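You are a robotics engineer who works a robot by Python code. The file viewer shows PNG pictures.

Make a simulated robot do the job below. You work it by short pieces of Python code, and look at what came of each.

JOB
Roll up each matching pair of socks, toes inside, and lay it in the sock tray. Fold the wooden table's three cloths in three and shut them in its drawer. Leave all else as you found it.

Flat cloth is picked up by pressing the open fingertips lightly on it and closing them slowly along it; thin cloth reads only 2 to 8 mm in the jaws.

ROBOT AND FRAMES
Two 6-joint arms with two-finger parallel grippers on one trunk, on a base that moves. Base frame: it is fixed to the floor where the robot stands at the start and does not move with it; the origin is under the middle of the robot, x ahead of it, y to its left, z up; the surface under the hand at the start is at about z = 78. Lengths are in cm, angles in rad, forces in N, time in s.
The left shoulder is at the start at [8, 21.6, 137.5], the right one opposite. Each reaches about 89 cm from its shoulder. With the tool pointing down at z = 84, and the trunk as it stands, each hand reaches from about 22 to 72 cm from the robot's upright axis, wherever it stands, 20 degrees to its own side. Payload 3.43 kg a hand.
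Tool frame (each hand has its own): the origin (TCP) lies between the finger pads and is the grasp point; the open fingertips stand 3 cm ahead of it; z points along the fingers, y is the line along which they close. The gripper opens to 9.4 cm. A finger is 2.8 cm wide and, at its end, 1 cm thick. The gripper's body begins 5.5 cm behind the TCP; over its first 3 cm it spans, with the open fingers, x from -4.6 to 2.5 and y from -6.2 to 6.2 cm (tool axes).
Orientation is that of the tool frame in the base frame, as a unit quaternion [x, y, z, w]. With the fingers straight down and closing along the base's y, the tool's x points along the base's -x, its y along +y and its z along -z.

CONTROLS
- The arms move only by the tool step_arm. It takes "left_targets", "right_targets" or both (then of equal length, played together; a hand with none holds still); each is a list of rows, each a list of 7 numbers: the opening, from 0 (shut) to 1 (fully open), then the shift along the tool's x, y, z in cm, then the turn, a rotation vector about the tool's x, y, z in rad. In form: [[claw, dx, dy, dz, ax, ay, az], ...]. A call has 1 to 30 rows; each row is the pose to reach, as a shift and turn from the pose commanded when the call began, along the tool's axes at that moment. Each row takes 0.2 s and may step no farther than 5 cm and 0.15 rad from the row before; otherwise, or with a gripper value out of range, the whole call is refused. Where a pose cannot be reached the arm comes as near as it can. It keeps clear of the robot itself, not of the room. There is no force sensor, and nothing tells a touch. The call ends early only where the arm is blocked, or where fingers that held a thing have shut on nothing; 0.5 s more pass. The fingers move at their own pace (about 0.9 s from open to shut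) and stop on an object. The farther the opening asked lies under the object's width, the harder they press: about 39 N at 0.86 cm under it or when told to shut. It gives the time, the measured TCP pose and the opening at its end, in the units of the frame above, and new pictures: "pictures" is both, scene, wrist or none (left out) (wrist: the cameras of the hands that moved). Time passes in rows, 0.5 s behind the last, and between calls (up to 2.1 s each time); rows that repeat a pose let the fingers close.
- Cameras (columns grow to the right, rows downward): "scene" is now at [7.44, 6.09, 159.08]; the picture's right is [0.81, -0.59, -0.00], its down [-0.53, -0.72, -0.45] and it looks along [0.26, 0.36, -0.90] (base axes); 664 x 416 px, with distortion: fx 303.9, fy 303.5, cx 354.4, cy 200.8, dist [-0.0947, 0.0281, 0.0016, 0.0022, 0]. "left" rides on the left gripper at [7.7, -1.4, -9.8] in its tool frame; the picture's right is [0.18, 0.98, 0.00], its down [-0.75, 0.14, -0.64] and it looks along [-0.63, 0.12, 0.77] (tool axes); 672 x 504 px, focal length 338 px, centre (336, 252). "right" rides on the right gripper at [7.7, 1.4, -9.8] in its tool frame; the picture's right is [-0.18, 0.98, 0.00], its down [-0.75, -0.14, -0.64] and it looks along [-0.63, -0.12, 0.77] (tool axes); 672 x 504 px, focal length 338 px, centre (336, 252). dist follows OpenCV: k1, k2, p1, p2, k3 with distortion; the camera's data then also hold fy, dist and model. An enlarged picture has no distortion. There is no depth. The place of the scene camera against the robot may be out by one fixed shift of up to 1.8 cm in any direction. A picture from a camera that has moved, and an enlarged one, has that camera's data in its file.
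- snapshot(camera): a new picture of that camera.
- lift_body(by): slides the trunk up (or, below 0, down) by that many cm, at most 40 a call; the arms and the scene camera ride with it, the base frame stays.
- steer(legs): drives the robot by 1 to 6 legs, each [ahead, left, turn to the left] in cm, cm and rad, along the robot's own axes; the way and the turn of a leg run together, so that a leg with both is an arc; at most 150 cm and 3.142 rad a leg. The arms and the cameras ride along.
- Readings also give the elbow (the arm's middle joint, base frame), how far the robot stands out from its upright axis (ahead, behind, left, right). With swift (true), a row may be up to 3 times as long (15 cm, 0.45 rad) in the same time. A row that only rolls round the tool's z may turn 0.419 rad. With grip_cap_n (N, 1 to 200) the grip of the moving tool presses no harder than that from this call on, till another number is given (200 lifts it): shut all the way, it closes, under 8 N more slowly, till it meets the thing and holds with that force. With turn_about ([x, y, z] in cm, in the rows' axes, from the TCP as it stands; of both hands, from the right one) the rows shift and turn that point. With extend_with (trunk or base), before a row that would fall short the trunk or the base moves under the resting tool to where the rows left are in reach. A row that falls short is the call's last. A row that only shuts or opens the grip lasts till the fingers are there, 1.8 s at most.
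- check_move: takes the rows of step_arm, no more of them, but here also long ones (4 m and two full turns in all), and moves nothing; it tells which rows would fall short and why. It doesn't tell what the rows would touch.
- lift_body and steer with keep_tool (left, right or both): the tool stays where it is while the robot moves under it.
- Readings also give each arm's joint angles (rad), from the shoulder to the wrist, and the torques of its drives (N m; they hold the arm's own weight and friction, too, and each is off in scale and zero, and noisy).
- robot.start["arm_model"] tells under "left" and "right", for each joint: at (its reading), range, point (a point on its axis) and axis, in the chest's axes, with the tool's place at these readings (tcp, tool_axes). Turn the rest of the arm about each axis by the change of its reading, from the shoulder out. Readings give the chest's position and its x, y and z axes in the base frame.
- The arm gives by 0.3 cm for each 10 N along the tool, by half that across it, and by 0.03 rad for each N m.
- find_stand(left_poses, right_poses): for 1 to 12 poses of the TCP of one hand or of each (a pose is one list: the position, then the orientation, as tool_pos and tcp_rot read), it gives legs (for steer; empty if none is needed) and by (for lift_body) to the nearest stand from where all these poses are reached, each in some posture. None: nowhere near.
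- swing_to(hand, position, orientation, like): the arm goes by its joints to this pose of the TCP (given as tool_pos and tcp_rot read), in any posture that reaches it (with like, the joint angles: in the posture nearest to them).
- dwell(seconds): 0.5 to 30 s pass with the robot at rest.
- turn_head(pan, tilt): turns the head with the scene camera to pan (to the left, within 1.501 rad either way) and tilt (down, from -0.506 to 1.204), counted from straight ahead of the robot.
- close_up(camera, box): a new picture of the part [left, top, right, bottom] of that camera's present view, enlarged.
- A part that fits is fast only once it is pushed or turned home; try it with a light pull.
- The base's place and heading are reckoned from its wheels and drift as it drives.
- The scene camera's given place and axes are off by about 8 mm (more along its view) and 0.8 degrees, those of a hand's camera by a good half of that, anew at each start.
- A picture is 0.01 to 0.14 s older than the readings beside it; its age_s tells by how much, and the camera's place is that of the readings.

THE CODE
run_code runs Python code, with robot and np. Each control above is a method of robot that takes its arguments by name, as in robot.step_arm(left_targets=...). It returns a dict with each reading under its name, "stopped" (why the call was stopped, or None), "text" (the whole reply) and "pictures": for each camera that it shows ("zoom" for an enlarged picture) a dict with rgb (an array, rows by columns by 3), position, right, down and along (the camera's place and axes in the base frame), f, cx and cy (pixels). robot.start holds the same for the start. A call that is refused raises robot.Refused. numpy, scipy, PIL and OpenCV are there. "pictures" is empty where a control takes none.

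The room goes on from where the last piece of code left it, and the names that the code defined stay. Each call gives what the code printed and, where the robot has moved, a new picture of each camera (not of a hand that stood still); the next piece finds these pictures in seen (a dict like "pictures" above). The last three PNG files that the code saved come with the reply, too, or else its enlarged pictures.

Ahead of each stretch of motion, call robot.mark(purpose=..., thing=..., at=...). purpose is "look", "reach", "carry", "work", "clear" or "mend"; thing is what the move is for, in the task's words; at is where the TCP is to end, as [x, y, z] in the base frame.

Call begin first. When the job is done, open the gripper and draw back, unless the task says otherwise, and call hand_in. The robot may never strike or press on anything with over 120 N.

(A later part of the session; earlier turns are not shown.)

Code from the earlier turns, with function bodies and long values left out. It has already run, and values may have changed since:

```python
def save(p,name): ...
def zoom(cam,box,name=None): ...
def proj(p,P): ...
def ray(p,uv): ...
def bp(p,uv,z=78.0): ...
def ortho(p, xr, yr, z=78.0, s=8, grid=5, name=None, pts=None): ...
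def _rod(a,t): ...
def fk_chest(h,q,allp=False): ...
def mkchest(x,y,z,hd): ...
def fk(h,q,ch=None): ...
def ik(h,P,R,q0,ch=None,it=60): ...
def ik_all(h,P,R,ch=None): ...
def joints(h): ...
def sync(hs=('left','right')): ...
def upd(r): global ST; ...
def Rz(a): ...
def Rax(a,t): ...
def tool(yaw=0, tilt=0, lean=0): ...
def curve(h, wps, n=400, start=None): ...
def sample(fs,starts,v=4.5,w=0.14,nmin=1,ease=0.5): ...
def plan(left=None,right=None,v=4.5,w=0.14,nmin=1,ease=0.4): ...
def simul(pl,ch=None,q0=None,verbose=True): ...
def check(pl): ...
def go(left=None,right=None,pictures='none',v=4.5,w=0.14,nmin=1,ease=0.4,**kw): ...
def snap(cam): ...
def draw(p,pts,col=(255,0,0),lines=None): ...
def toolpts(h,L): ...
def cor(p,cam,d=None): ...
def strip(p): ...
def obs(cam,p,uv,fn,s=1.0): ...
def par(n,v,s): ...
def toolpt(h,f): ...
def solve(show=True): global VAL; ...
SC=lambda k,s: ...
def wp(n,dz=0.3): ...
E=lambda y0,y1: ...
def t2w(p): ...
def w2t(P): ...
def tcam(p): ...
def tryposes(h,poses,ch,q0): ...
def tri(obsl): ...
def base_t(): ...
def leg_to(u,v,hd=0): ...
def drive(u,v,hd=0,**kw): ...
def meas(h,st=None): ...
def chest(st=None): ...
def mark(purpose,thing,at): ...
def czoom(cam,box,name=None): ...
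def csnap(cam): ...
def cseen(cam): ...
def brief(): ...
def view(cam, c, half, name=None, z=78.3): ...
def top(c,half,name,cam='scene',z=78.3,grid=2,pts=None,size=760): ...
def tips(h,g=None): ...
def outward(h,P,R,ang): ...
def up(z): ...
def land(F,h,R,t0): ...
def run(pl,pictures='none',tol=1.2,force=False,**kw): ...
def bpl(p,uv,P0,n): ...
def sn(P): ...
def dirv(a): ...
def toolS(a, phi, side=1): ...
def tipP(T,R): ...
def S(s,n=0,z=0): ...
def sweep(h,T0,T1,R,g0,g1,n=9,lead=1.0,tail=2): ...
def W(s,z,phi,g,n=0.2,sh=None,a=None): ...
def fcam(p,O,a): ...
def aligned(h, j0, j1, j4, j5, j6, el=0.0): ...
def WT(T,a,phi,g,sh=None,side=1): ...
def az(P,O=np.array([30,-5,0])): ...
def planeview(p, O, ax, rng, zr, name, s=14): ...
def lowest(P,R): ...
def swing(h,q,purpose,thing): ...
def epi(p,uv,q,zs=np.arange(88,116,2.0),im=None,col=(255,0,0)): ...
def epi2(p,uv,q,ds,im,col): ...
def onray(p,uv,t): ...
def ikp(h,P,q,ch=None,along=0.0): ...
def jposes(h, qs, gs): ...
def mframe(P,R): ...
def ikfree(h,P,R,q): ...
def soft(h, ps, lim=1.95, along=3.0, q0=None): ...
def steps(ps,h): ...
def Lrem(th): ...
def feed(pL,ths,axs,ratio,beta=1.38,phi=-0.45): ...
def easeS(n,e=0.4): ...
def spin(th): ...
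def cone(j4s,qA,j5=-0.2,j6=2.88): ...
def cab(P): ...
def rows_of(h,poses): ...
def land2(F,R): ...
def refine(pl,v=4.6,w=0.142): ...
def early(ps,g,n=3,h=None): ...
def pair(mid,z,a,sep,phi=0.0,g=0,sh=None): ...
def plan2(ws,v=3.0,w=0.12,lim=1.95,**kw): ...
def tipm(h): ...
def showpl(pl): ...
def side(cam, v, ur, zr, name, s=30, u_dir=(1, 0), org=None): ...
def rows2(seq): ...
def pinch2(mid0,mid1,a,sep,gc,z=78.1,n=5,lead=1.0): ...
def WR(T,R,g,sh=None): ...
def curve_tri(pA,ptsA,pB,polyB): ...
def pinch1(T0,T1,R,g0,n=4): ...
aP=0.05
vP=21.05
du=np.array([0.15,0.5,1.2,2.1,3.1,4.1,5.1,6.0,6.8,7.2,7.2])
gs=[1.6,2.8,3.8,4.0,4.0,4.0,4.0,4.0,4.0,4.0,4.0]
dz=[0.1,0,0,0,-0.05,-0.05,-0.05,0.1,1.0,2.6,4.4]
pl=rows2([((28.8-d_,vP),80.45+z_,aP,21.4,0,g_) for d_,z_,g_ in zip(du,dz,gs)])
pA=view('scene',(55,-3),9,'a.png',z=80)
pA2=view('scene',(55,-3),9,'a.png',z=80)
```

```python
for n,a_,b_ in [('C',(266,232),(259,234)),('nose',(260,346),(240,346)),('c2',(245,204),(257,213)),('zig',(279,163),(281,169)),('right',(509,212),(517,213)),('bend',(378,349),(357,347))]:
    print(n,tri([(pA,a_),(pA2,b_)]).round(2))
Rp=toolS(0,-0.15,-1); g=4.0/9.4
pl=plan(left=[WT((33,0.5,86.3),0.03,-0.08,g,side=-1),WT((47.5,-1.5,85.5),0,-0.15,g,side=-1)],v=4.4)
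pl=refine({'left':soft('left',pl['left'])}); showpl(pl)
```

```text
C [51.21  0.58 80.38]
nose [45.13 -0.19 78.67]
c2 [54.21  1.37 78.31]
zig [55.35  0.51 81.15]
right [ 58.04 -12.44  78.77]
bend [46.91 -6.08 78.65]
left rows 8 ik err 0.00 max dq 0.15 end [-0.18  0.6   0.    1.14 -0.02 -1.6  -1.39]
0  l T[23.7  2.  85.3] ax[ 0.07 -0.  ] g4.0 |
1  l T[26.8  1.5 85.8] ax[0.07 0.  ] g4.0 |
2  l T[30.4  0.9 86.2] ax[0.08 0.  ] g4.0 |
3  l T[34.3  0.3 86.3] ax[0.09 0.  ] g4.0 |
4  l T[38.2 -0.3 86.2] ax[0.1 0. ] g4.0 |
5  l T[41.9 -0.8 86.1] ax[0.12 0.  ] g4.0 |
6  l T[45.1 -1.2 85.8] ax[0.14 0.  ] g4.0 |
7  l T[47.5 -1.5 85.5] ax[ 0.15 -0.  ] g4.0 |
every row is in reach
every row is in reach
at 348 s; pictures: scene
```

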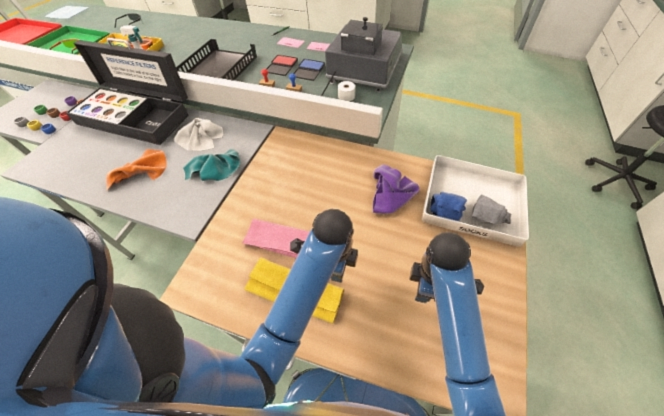

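```python
mark('reach','purple cloth, top corner',(47,-1.5,88.5))
run(pl); brief()
pB=czoom('left',[200,40,540,295],'l.png'); side('left',0.5,(42,62),(76,86),'r.png',s=40)
```

```text
t 349.9 stopped None base [-18.48 -12.52  -0.  ] chestz 134.61
  left [47.11 -1.16 88.38] open 3.96 q [-0.183, 0.604, 0.0, 1.14, -0.024, -1.6, -1.389] cmd-meas [-0.06 -0.34  0.09] tq [0.13, 18.36, 0.42, 7.06, -0.19, 0.24, -0.01]
  right [ 22.3  -18.57  87.76] open 3.96 q [-0.443, 0.033, 0.0, 1.963, -0.002, -1.951, -1.187] cmd-meas [-0.04 -0.33  0.  ] tq [0.04, 5.94, -0.35, 8.66, 0.06, -0.17, 0.02]
at 350 s; pictures: scene, right, left, l.png, r.png
```

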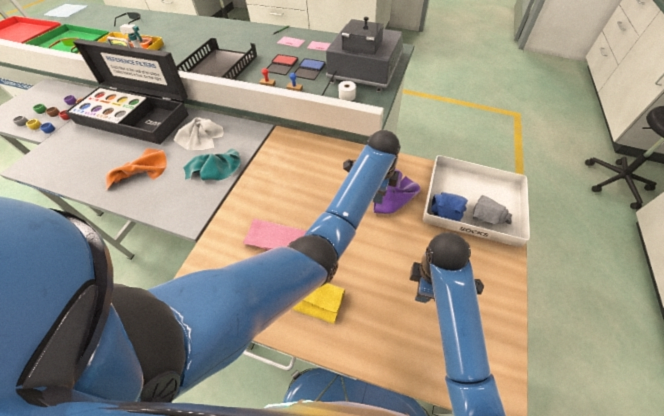

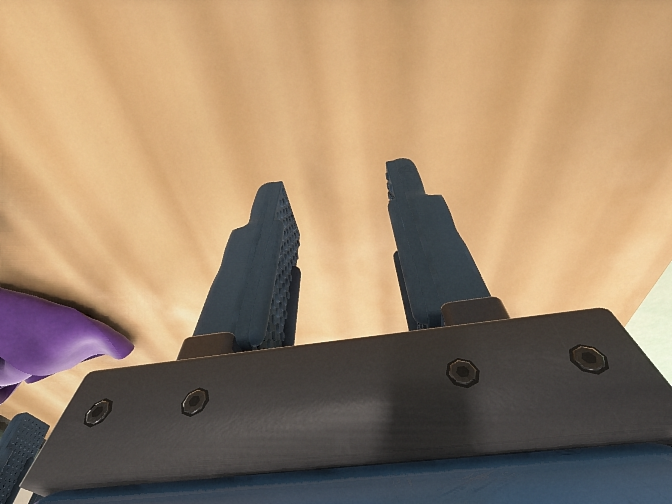

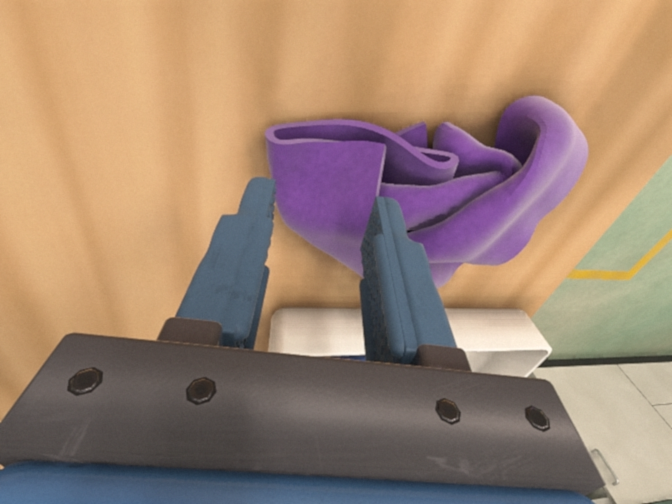

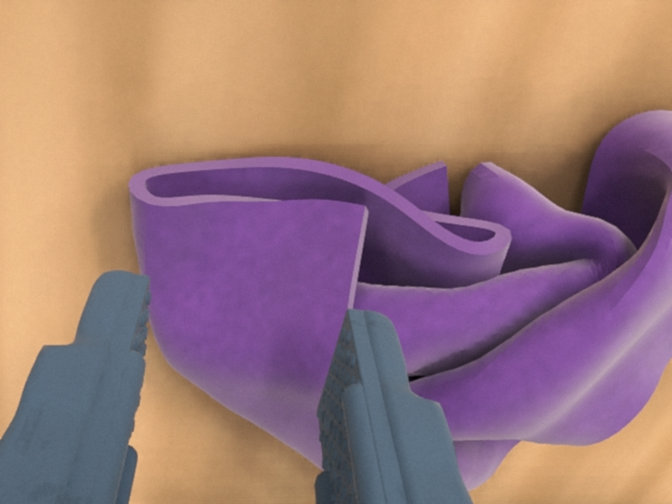

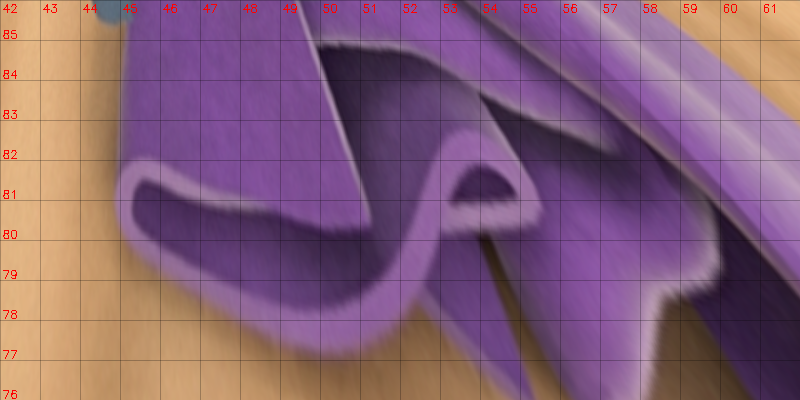

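```python
sync()
print(tri([(pA,(266,232)),(pA2,(259,234)),(pB,(364,209))]).round(2))
print('lower edge'); curve_tri(pA,[(252,325),(249,290),(252,255),(259,230),(268,210),(274,185)],pB,[(150,172),(230,160),(300,162),(360,180),(410,210),(450,240),(490,245)])
print('flap side edge'); curve_tri(pA,[(268,330),(269,305),(267,280),(266,255)],pB,[(145,200),(200,200),(280,200),(364,207)])
print('flap far edge'); curve_tri(pA2,[(280,231),(300,228),(320,227)],pB,[(364,209),(355,285),(345,330),(335,380)])
print('bundle'); curve_tri(pA2,[(300,226),(300,200),(298,170)],pB,[(357,285),(420,292),(500,278),(600,262)])
```

```text
[51.15  0.54 80.53]
lower edge
(252, 325) [46.91  0.17 78.05] 0.1 [200. 164.]
(249, 290) [45.31  1.77 83.4 ] 0.1 [151. 172.]
(252, 255) [50.52  0.86 79.2 ] 0.1 [333. 172.]
(259, 230) [51.5   0.89 80.2 ] 0.2 [375. 189.]
(268, 210) [52.34  0.74 81.  ] 0.1 [411. 210.]
(274, 185) [52.31  1.12 83.25] 0.2 [443. 234.]
flap side edge
(268, 330) [45.32 -0.1  80.35] 1.3 [145. 200.]
(269, 305) [47.4  -0.21 79.55] 0.1 [220. 200.]
(267, 280) [48.53  0.17 80.1 ] 0.1 [265. 200.]
(266, 255) [49.58  0.53 80.8 ] 0.1 [309. 202.]
flap far edge
(280, 231) [51.3  -0.51 80.8 ] 0.2 [360. 245.]
(300, 228) [51.18 -1.58 81.65] 0.2 [353. 294.]
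(320, 227) [51.   -2.65 82.4 ] 0.3 [343. 340.]
bundle
(300, 226) [51.61 -1.5  81.25] 0.3 [364. 286.]
(300, 200) [52.73 -1.15 82.  ] 0.5 [413. 291.]
(298, 170) [54.57 -0.54 82.15] 0.4 [482. 281.]
at 350 s; pictures: none, as the robot has not moved
```

```python
gc=4.3; g=gc/9.4; ph=-0.2
Tq=np.array([49.7,0.05,79.35]); Rq=toolS(0,ph,-1)
pl=plan(left=[WT(Tq+np.array([-0.3,-0.1,3.3]),0,ph,g,side=-1),WT(Tq+up(0.9),0,ph,g,side=-1),WT(Tq,0,ph,g,side=-1)],v=1.8)
pl['left']=[(P,R,4.45/9.4 if k<2 else g) for k,(P,R,_) in enumerate(pl['left'])]
pl['left']=[(P,R,g+0.012) for P,R,_ in pl['left']]
simul(pl); run(pl); brief(); print(np.round(tips('left'),1))
pB=czoom('left',[200,90,480,300],'l.png')
```

```text
left rows 5 ik err 0.00 max dq 0.07 end [-0.16  0.64  0.    0.87 -0.03 -1.32 -1.4 ]
t 351.3 stopped None base [-18.48 -12.52  -0.  ] chestz 134.61
  left [4.906e+01 2.000e-02 8.233e+01] open 4.36 q [-0.161, 0.642, 0.0, 0.874, -0.031, -1.319, -1.405] cmd-meas [ 0.04  0.03 -0.04] tq [-0.15, 18.38, 0.4, 6.45, -0.08, 0.23, -0.02]
  right [ 22.26 -18.57  87.78] open 3.96 q [-0.443, 0.033, 0.0, 1.963, -0.002, -1.951, -1.187] cmd-meas [ 0.03  0.   -0.02] tq [-0.03, 5.59, -0.29, 8.75, 0.02, -0.09, -0.03]
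[[47.5 -1.4 79. ]
 [46.5 -1.4 78.8]
 [51.8 -1.4 79.8]
 [52.8 -1.4 80. ]
 [47.5  1.4 79. ]
 [46.5  1.4 78.8]
 [51.8  1.4 79.8]
 [52.8  1.4 80. ]]
at 351 s; pictures: scene, left, l.png
```

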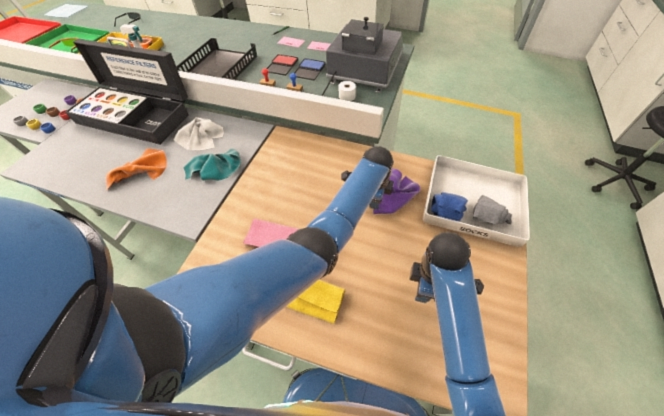

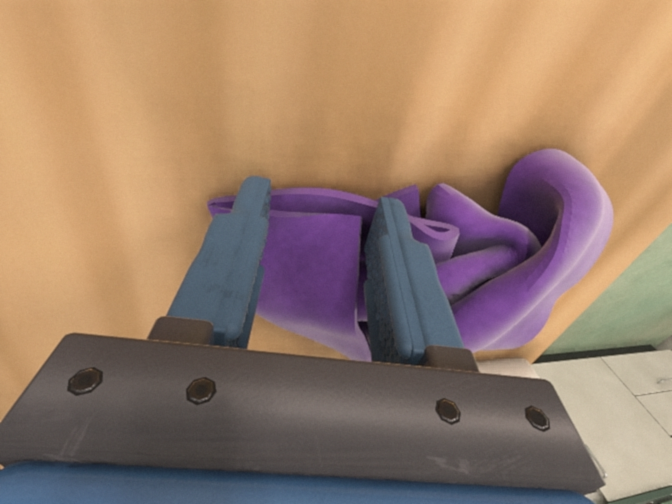

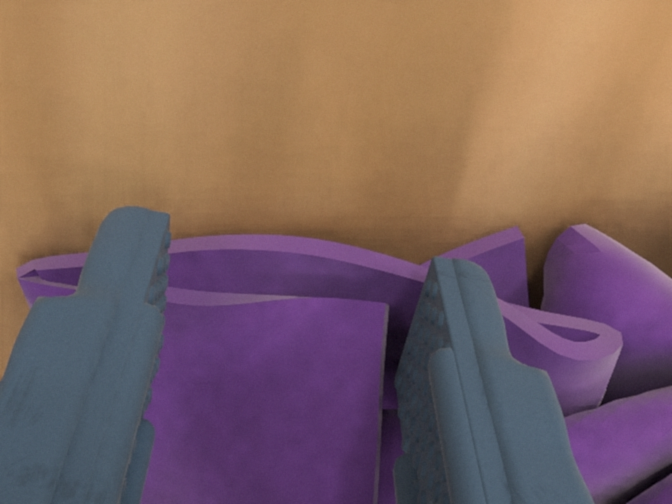

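```python
yd=np.array([np.cos(0.2),0,np.sin(0.2)])
T0=Tq-up(0.12); T1=T0-yd*1.85
ps=sweep('left',T0,T1,Rq,g+0.012,0,n=5,lead=0.6,tail=1)+[(tipP(T1+up(0.4),Rq),Rq,0)]
run({'left':ps}); brief()
pB=czoom('left',[200,90,480,300],'l.png')
```

```text
t 352.9 stopped None base [-18.48 -12.52  -0.  ] chestz 134.6
  left [4.727e+01 1.000e-02 8.221e+01] open 0.25 q [-0.166, 0.567, 0.0, 1.002, -0.031, -1.368, -1.401] cmd-meas [ 0.02  0.04 -0.01] tq [0.31, 18.26, 0.36, 6.39, -0.1, 0.2, -0.08]
  right [ 22.29 -18.56  87.77] open 3.96 q [-0.443, 0.033, 0.0, 1.963, -0.002, -1.951, -1.187] cmd-meas [ 0.01 -0.   -0.01] tq [-0.09, 5.96, -0.25, 8.6, 0.01, -0.07, 0.01]
at 353 s; pictures: scene, left, l.png
```

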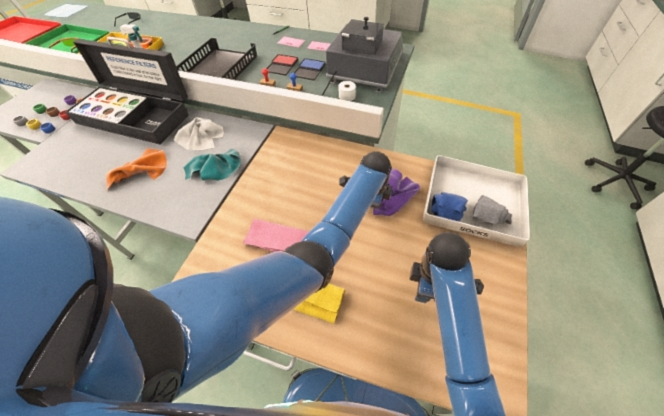

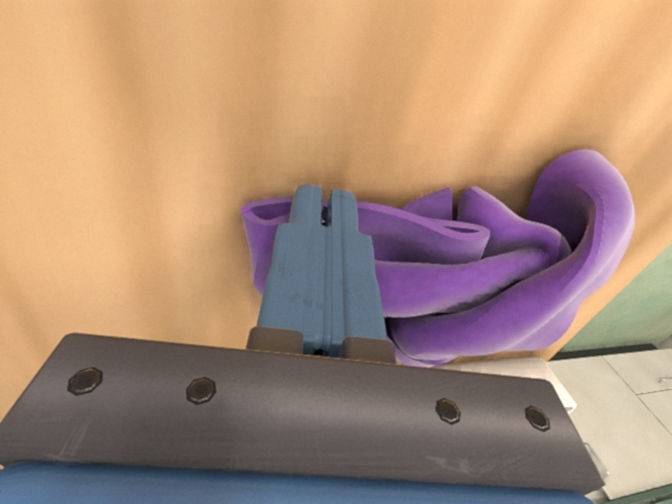

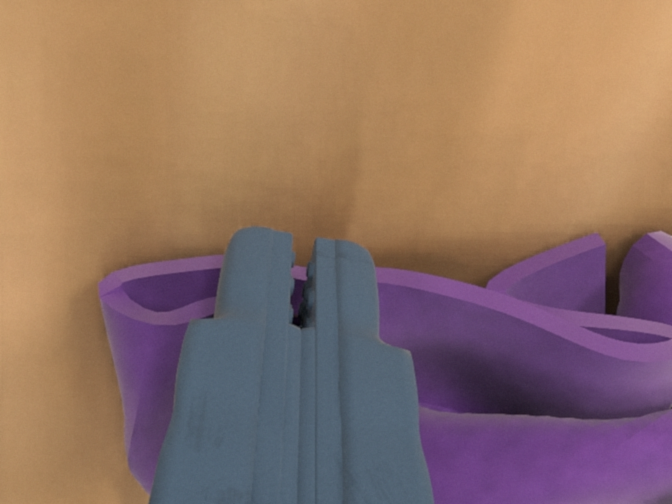

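```python
czoom('right',[0,270,200,420],'r.png'); view('scene',(48,-2),7,'a.png',z=80); czoom('left',[270,170,382,254],'l.png')
```

```text
at 353 s; pictures: r.png, a.png, l.png
```

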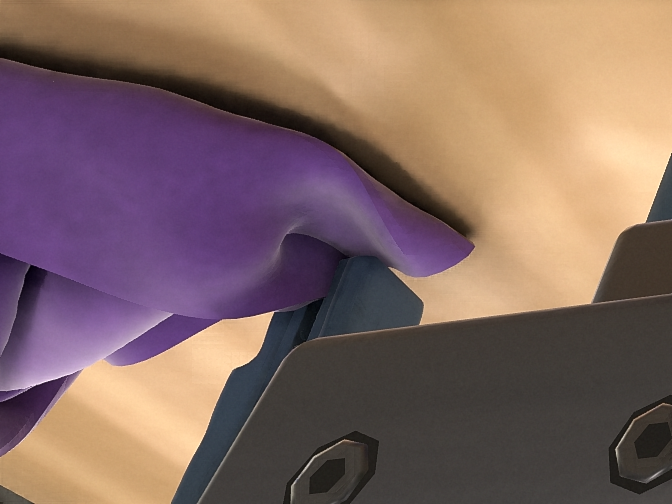

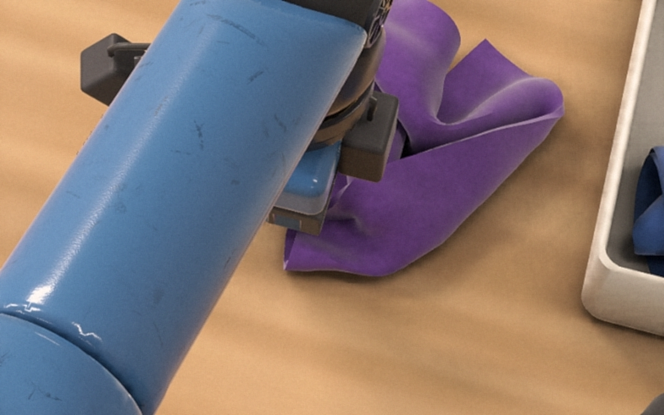

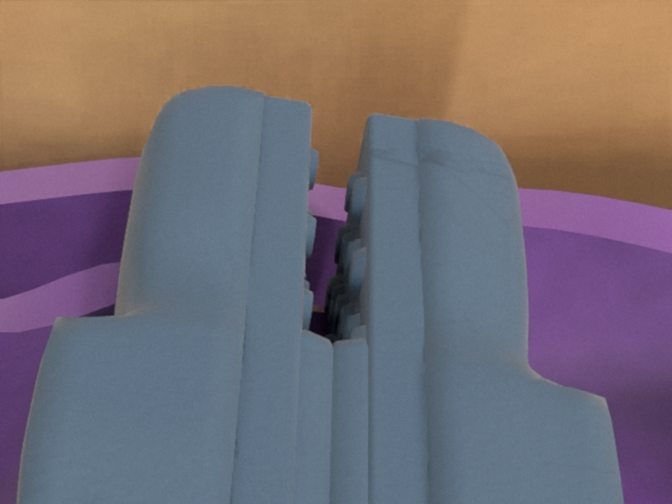

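```python
pl=plan(left=[WT((46.8,0,81.8),0,-0.17,0,side=-1),WT((44.0,-0.2,83.3),0,-0.12,0,side=-1)],v=2.2)
mark('work','purple cloth: spread it',(44,-0.2,86.3))
run(pl); brief()
czoom('right',[0,250,240,430],'r.png'); czoom('left',[200,90,480,300],'l.png')
```

```text
t 354.0 stopped None base [-18.48 -12.52  -0.  ] chestz 134.61
  left [43.53 -0.19 86.22] open 0.25 q [-0.176, 0.492, 0.0, 1.262, -0.021, -1.63, -1.396] cmd-meas [ 0.11 -0.01  0.06] tq [-0.08, 17.82, 0.38, 6.63, -0.17, 0.23, 0.01]
  right [ 22.27 -18.56  87.78] open 3.96 q [-0.443, 0.033, 0.0, 1.963, -0.002, -1.951, -1.187] cmd-meas [ 0.03 -0.01 -0.02] tq [-0.47, 5.62, -0.26, 9.13, -0.04, -0.11, -0.04]
at 354 s; pictures: scene, left, r.png, l.png
```

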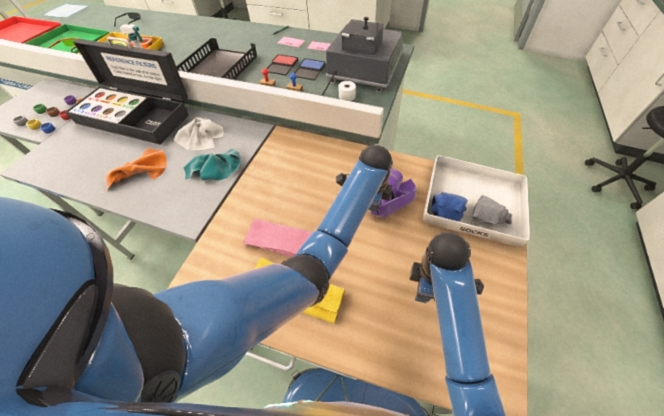

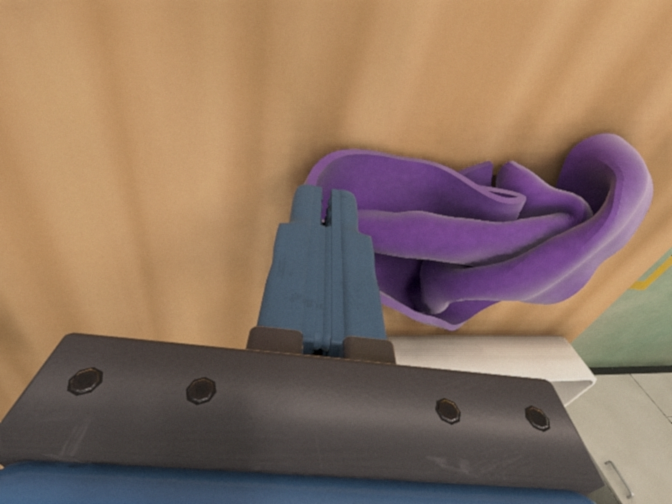

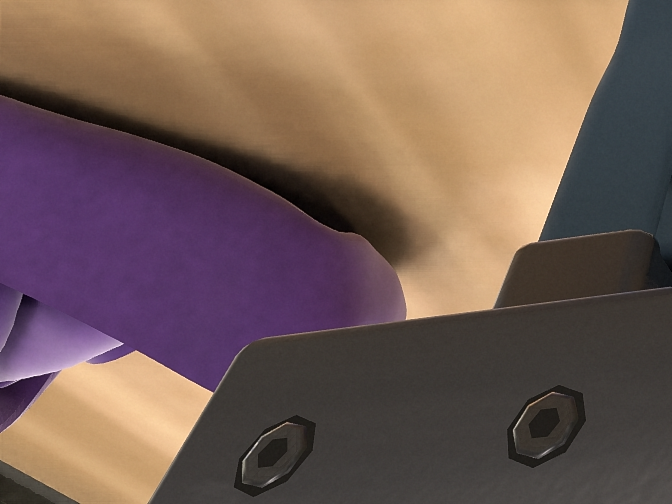

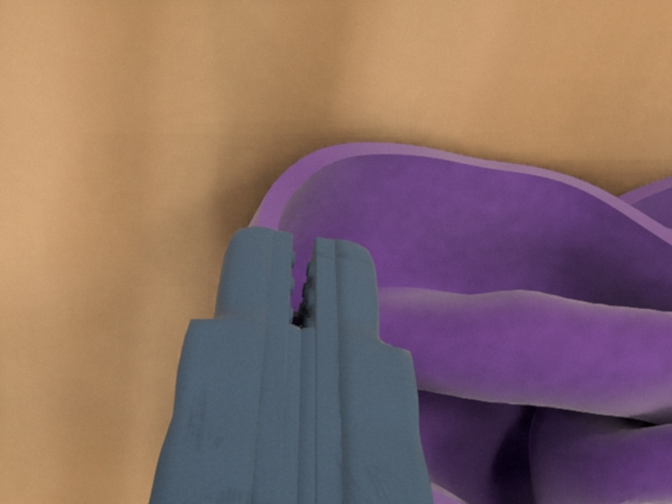

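```python
pl=plan(left=[WT((34,-5,83.3),0.15,-0.03,0,side=-1),WT((22,-10.5,83.0),0.4,0,0,side=-1),WT((13,-12.5,82.2),0.55,0,0,side=-1)],v=3.2)
pl=refine({'left':soft('left',pl['left'])}); showpl(pl)
# distance to the right hand
print(min(np.linalg.norm(P-meas('right')[0]) for P,R,g in pl['left']))
```

```text
left rows 13 ik err 0.00 max dq 0.11 end [-0.74 -0.08  0.    2.    0.   -1.92 -0.28]
0  l T[42.4 -1.  83.3] ax[0.11 0.  ] g0.0 |
1  l T[40.4 -2.  83.3] ax[0.09 0.  ] g0.0 |
2  l T[38.1 -3.1 83.3] ax[0.07 0.  ] g0.0 |
3  l T[35.6 -4.3 83.3] ax[0.04 0.  ] g0.0 |
4  l T[32.9 -5.5 83.3] ax[0.03 0.  ] g0.0 |
5  l T[30.2 -6.9 83.3] ax[0.02 0.  ] g0.0 |
6  l T[27.4 -8.3 83.2] ax[0.01 0.  ] g0.0 |
7  l T[24.6 -9.6 83.1] ax[0.01 0.  ] g0.0 |
8  l T[ 21.9 -10.5  83. ] ax[0. 0.] g0.0 |
9  l T[ 19.3 -11.3  82.8] ax[0. 0.] g0.0 |
10  l T[ 16.9 -11.8  82.6] ax[0. 0.] g0.0 |
11  l T[ 14.7 -12.2  82.4] ax[0. 0.] g0.0 |
12  l T[ 13.  -12.5  82.2] ax[0. 0.] g0.0 |
every row is in reach
every row is in reach
8.12670459719702
at 354 s; pictures: scene
```

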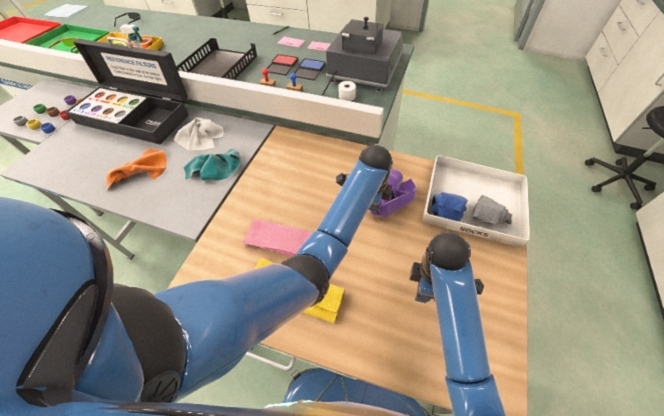

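```python
g=4.0/9.4
pr=plan(right=[WT((25.5,-33.5,85.0),0.5,0,g)],v=2.3)['right']
n=len(pl['left']); pr=pr+[pr[-1]]*(n-len(pr))
pl['right']=soft('right',pr); simul(pl)
print([round(float(np.linalg.norm(a_[0]-b_[0])),1) for a_,b_ in zip(pl['left'],pl['right'])])
mark('work','purple cloth: spread it',(13,-12.5,85.2))
run(pl); brief()
top((30,-12),26,'t1.png')
```

```text
left rows 13 ik err 0.00 max dq 0.11 end [-0.74 -0.08  0.    2.    0.   -1.92 -0.28]
right rows 13 ik err 0.00 max dq 0.13 end [-0.02  0.02  0.    1.98  0.   -1.95 -2.06]
[27.2, 26.3, 25.4, 24.8, 24.3, 24.1, 24.0, 24.0, 23.3, 23.2, 23.4, 23.9, 24.5]
t 357.0 stopped None base [-18.48 -12.52  -0.  ] chestz 134.61
  left [ 12.91 -12.51  85.13] open 0.22 q [-0.747, -0.084, 0.0, 2.005, -0.005, -1.918, -0.278] cmd-meas [0.09 0.01 0.07] tq [0.71, 7.79, 0.46, 6.1, 0.04, -0.11, -0.03]
  right [ 25.31 -33.48  87.99] open 3.96 q [-0.019, 0.021, 0.0, 1.984, -0.003, -1.953, -2.056] cmd-meas [ 0.03 -0.02  0.01] tq [-0.35, 5.07, -0.42, 8.83, -0.04, -0.1, -0.01]
at 357 s; pictures: scene, right, left, t1.png
```

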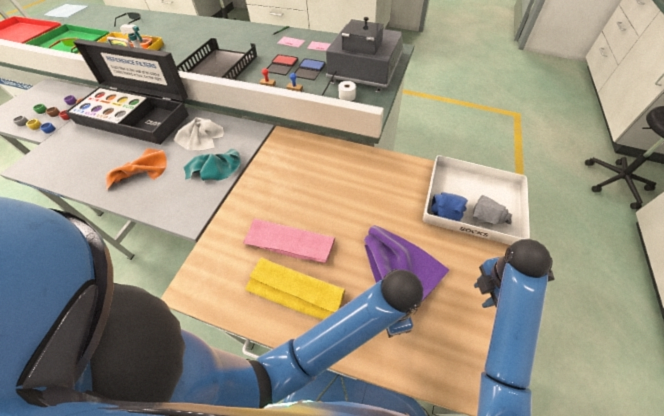

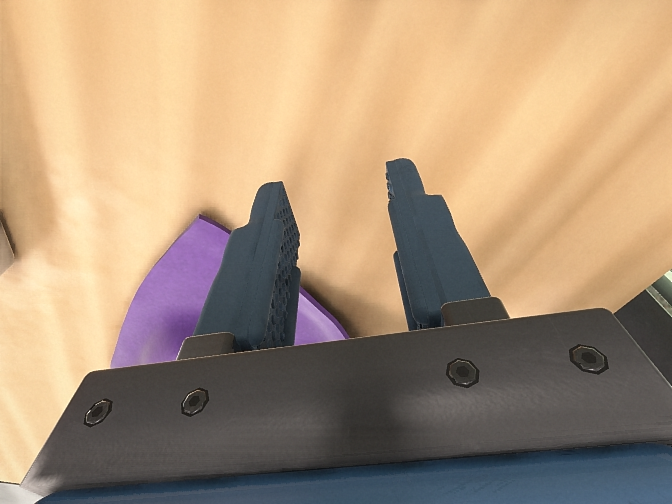

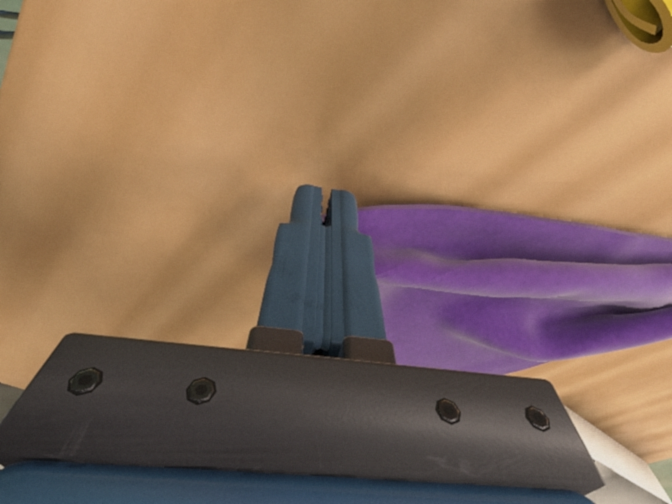

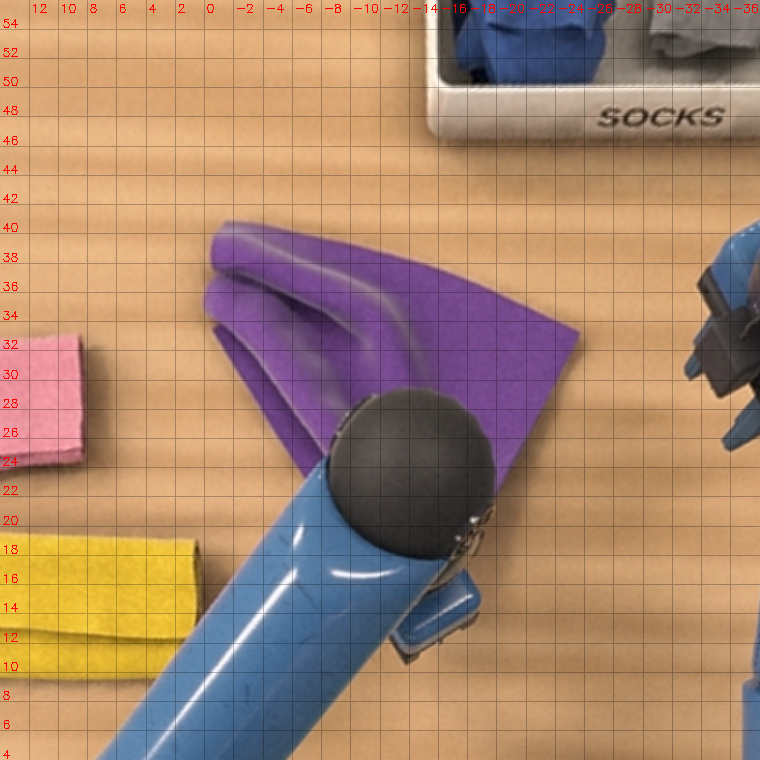

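```python
top((31,-23),7,'t1.png',grid=1,z=78.38); pR=csnap('right'); print([bp(pR,uv,78.38).round(2) for uv in [(200,217),(170,250),(140,290),(228,233)]])
view('scene',(33,-8),11,'a.png',z=79)
```

```text
[array([ 32.96, -25.2 ,  78.38]), array([ 34.94, -21.42,  78.38]), array([ 37.33, -16.04,  78.38]), array([ 30.97, -24.47,  78.38])]
at 357 s; pictures: t1.png, a.png
```

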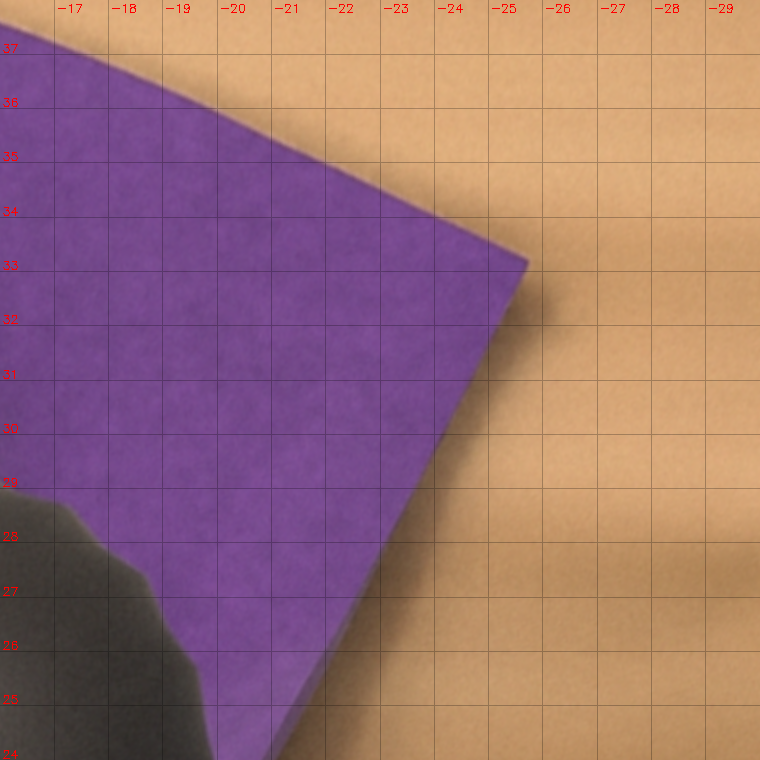

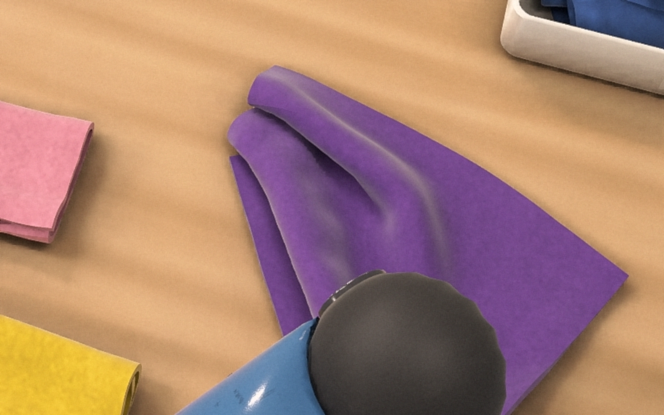

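```python
aR=1.08; dR=dirv(aR); g=4.0/9.4
TR=np.array([33.02,-25.5,78.1])+1.9*dirv(aR+np.pi/2)+2.5*dR
pl=plan(right=[WT(TR+np.array([-1.2,-1.8,3.8]),aR-0.08,0,g),WT(TR+up(1.2),aR,0,g),WT(TR+up(0.3),aR,0,g)],v=3.2)
pl['right']=soft('right',pl['right']+[WT(TR,aR,0,g)]); pl=refine(pl); showpl(pl)
assert 'every row' in check(pl)['text']
mark('reach','purple cloth, near-right corner',TR+up(3))
run(pl); brief()
czoom('right',[168,100,504,352],'r.png')
```

```text
right rows 8 ik err 0.00 max dq 0.12 end [-0.27  0.25  0.    1.47  0.   -1.72 -2.39]
0  r T[ 26.3 -32.2  84.9] ax[0.05 0.  ] g4.0 |
1  r T[ 27.4 -30.4  84.6] ax[0.04 0.  ] g4.0 |
2  r T[ 28.6 -28.5  84.1] ax[0.03 0.  ] g4.0 |
3  r T[ 29.9 -26.5  83.2] ax[0.01 0.  ] g4.0 |
4  r T[ 31.1 -24.6  82.1] ax[0. 0.] g4.0 |
5  r T[ 32.4 -22.7  80.1] ax[ 0. -0.] g4.0 |
6  r T[ 32.5 -22.4  78.4] ax[ 0. -0.] g4.0 |
7  r T[ 32.5 -22.4  78.1] ax[0. 0.] g4.0 |
every row is in reach
every row is in reach
every row is in reach
t 359.2 stopped None base [-18.48 -12.52  -0.  ] chestz 134.62
  left [ 12.94 -12.52  85.12] open 0.22 q [-0.745, -0.082, 0.0, 2.002, -0.003, -1.918, -0.279] cmd-meas [0.06 0.02 0.08] tq [0.31, 6.87, 0.43, 6.34, -0.02, 0.01, 0.0]
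  right [ 32.55 -22.36  81.36] open 3.96 q [-0.265, 0.253, 0.0, 1.477, 0.0, -1.726, -2.389] cmd-meas [-0.03 -0.04 -0.26] tq [-1.39, 6.25, -0.25, 6.76, 0.27, -0.05, 0.03]
at 359 s; pictures: scene, right, r.png
```

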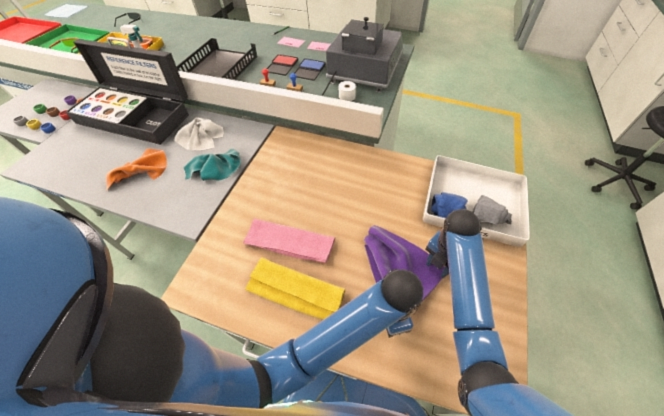

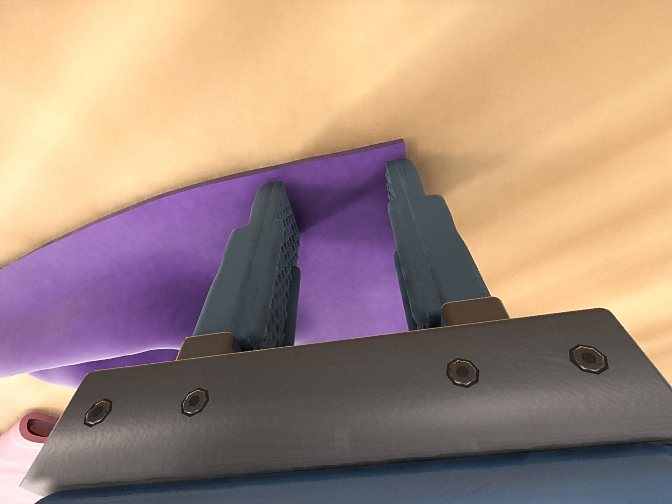

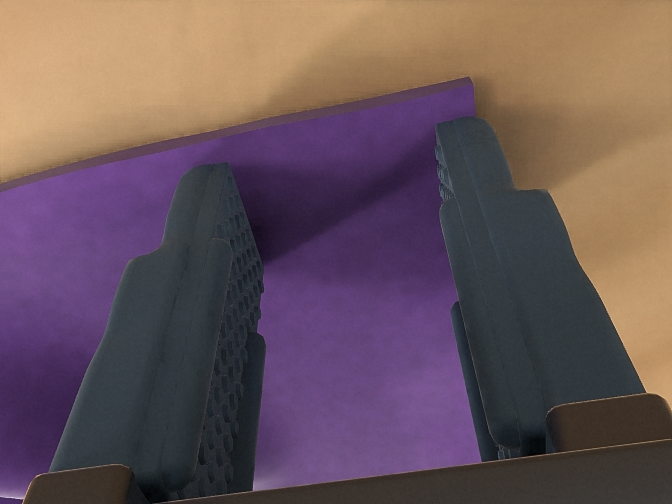

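```python
run({'right':pinch1(TR,TR+0.7*dR,toolS(aR,0,1),g)}); brief()
czoom('right',[168,100,504,352],'r.png')
print(np.linalg.norm(tipm('left')-tipm('right')))
ws=[(WT((16,-9.8,86.0),0.65,0,0,side=-1),WT((32.5,-24.0,84.5),0.8,0,0)),pair((28,-17),94,0.35,22.8),pair((32,-17.3),102.5,0.0,23.0)]
pl=plan2(ws,v=3.0); showpl(pl)
```

```text
t 361.2 stopped None base [-18.48 -12.52  -0.  ] chestz 134.61
  left [ 12.98 -12.52  85.12] open 0.22 q [-0.745, -0.082, 0.0, 2.004, -0.003, -1.918, -0.279] cmd-meas [0.02 0.02 0.08] tq [0.35, 7.18, 0.45, 6.36, -0.02, -0.01, 0.02]
  right [ 32.84 -21.77  81.49] open 0.4 q [-0.278, 0.267, 0.0, 1.463, -0.002, -1.73, -2.377] cmd-meas [ 0.01 -0.01 -0.04] tq [-0.18, 8.54, -0.25, 8.83, 0.14, -0.09, -0.04]
22.19572025625028
left rows 12 ik err 0.00 max dq 0.12 end [-0.34  0.2   0.    2.29  0.   -1.95 -1.23]
right rows 12 ik err 0.00 max dq 0.13 end [-0.12  0.14  0.    2.36 -0.   -1.95 -1.45]
0  l T[ 13.9 -11.6  83.4] ax[ 0.01 -0.01] g0.0 | r T[ 32.8 -22.3  79.8] ax[ 0. -0.] g0.0 | sep 22.0
1  l T[ 15.  -10.5  84.8] ax[ 0.04 -0.03] g0.0 | r T[ 32.7 -22.9  81.5] ax[ 0. -0.] g0.0 | sep 21.8
2  l T[16.4 -9.6 86.4] ax[ 0.09 -0.06] g0.0 | r T[ 32.6 -23.6  83.4] ax[ 0. -0.] g0.0 | sep 21.6
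3  l T[18.1 -8.5 88.2] ax[ 0.14 -0.08] g0.0 | r T[ 32.4 -24.4  85.5] ax[ 0. -0.] g0.0 | sep 21.6
4  l T[20.  -7.5 90.1] ax[ 0.19 -0.1 ] g0.0 | r T[ 32.3 -25.4  87.7] ax[0.08 0.02] g0.0 | sep 21.8
5  l T[22.1 -6.7 92. ] ax[ 0.24 -0.12] g0.0 | r T[ 32.1 -26.4  89.9] ax[0.16 0.03] g0.0 | sep 22.1
6  l T[24.1 -6.3 94. ] ax[ 0.3  -0.13] g0.0 | r T[ 31.9 -27.2  92.2] ax[0.24 0.04] g0.0 | sep 22.4
7  l T[26.  -6.1 96. ] ax[ 0.34 -0.14] g0.0 | r T[ 31.9 -27.8  94.5] ax[0.31 0.05] g0.0 | sep 22.5
8  l T[27.8 -6.  97.9] ax[ 0.39 -0.15] g0.0 | r T[ 31.9 -28.2  96.8] ax[0.37 0.05] g0.0 | sep 22.7
9  l T[29.4 -5.9 99.7] ax[ 0.43 -0.16] g0.0 | r T[ 31.9 -28.5  99. ] ax[0.43 0.06] g0.0 | sep 22.8
10  l T[ 30.9  -5.8 101.2] ax[ 0.46 -0.16] g0.0 | r T[ 32.  -28.7 100.9] ax[0.48 0.06] g0.0 | sep 22.9
11  l T[ 32.   -5.8 102.5] ax[ 0.48 -0.17] g0.0 | r T[ 32.  -28.8 102.5] ax[0.52 0.06] g0.0 | sep 23.0
every row is in reach
every row is in reach
at 361 s; pictures: scene, right, r.png
```

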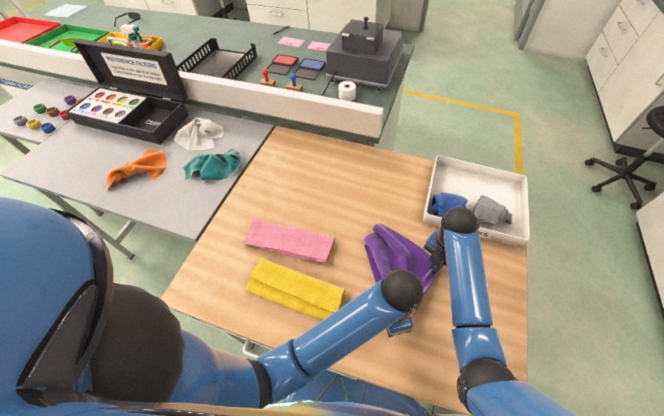

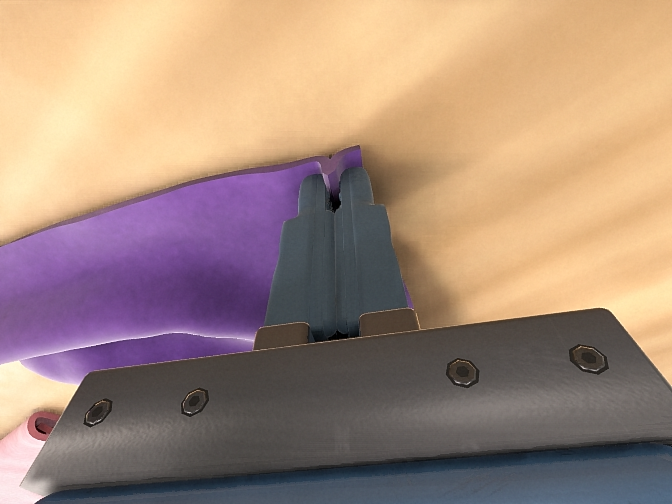

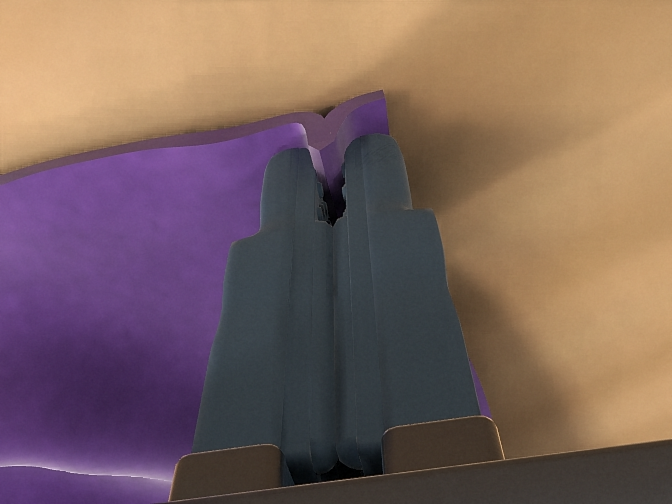

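```python
ws=[(WT((16,-9.8,86.0),0.65,0,0,side=-1),WT((32.5,-24.0,84.5),0.8,0,0)),pair((28,-17),94,0.35,22.2),pair((32,-17.3),102.5,0.0,22.3)]
pl=plan2(ws,v=3.0); simul(pl); assert 'every row' in check(pl)['text']
mark('work','purple cloth: lift so that the folds fall out',(30.6,-5.6,105))
run(pl); brief()
view('scene',(32,-17),20,'a.png',z=88)
```

```text
left rows 12 ik err 0.00 max dq 0.12 end [-0.34  0.2   0.    2.28  0.   -1.95 -1.23]
right rows 12 ik err 0.00 max dq 0.13 end [-0.13  0.14  0.    2.36 -0.   -1.95 -1.44]
every row is in reach
t 364.2 stopped None base [-18.48 -12.52  -0.  ] chestz 134.6
  left [ 30.49  -5.66 105.04] open 0.22 q [-0.346, 0.197, 0.0, 2.286, -0.003, -1.95, -1.225] cmd-meas [0.08 0.02 0.04] tq [-0.09, 10.57, 0.36, 5.49, -0.03, 0.75, -0.06]
  right [ 30.39 -28.72 105.04] open 0.4 q [-0.129, 0.136, 0.0, 2.367, 0.003, -1.948, -1.44] cmd-meas [0.05 0.06 0.01] tq [-0.31, 6.15, -0.16, 7.95, -0.2, 0.52, 0.16]
at 365 s; pictures: scene, right, left, a.png
```

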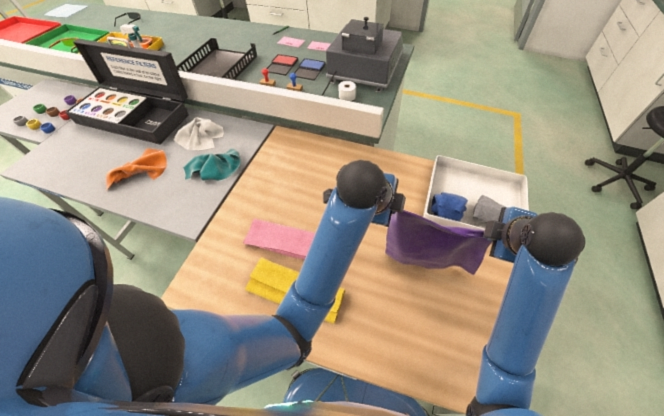

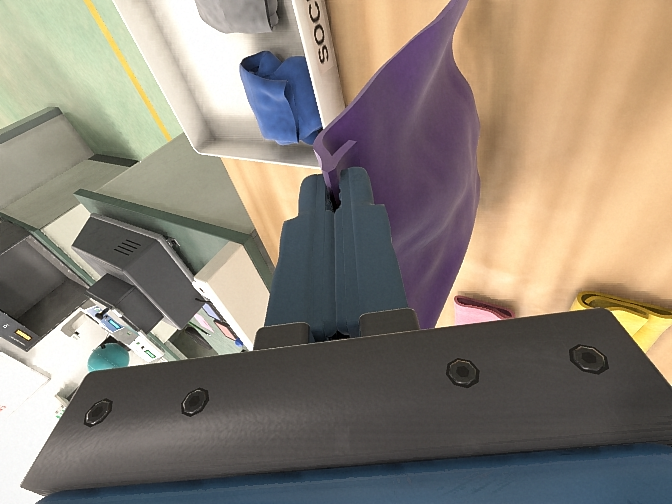

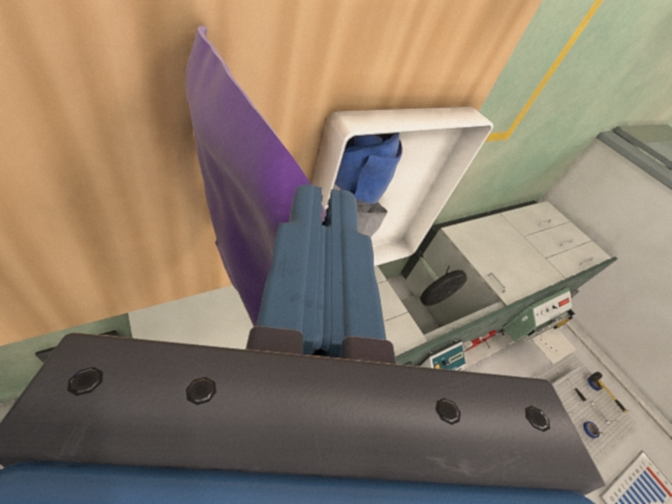

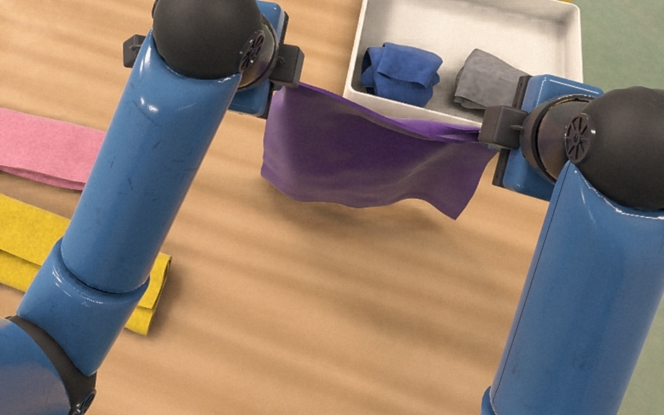

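```python
ws=[pair((27,-17.3),99.0,0.0,22.3),pair((18.5,-17.3),91.0,0.02,22.3),pair((9.5,-17.3),84.3,0.04,22.3)]
pl=plan2(ws,v=2.7); simul(pl); assert 'every row' in check(pl)['text']
mark('work','purple cloth: lay it flat',(9,-6.2,87.3))
run(pl); brief()
top((20,-17),18,'t1.png')
side('left',-6.3,(4,33),(76,88),'l.png'); side('right',-30.6,(4,33),(76,88),'r.png')
```

```text
left rows 22 ik err 0.01 max dq 0.04 end [-0.66 -0.28  0.    2.25 -0.   -1.95 -0.87]
right rows 22 ik err 0.01 max dq 0.04 end [-0.27 -0.37  0.    2.32 -0.   -1.95 -1.34]
every row is in reach
t 371.6 stopped None base [-18.48 -12.52  -0.  ] chestz 134.61
  left [ 8.94 -6.15 87.18] open 0.22 q [-0.665, -0.279, 0.0, 2.248, -0.002, -1.95, -0.867] cmd-meas [0.06 0.03 0.12] tq [0.64, 3.45, 0.41, 6.09, 0.09, -0.1, -0.09]
  right [  9.92 -28.49  87.34] open 0.4 q [-0.267, -0.368, 0.0, 2.32, -0.002, -1.953, -1.344] cmd-meas [ 0.02  0.05 -0.04] tq [-0.33, 0.26, -0.17, 8.32, 0.0, -0.16, 0.03]
at 372 s; pictures: scene, right, left, t1.png, l.png, r.png
```

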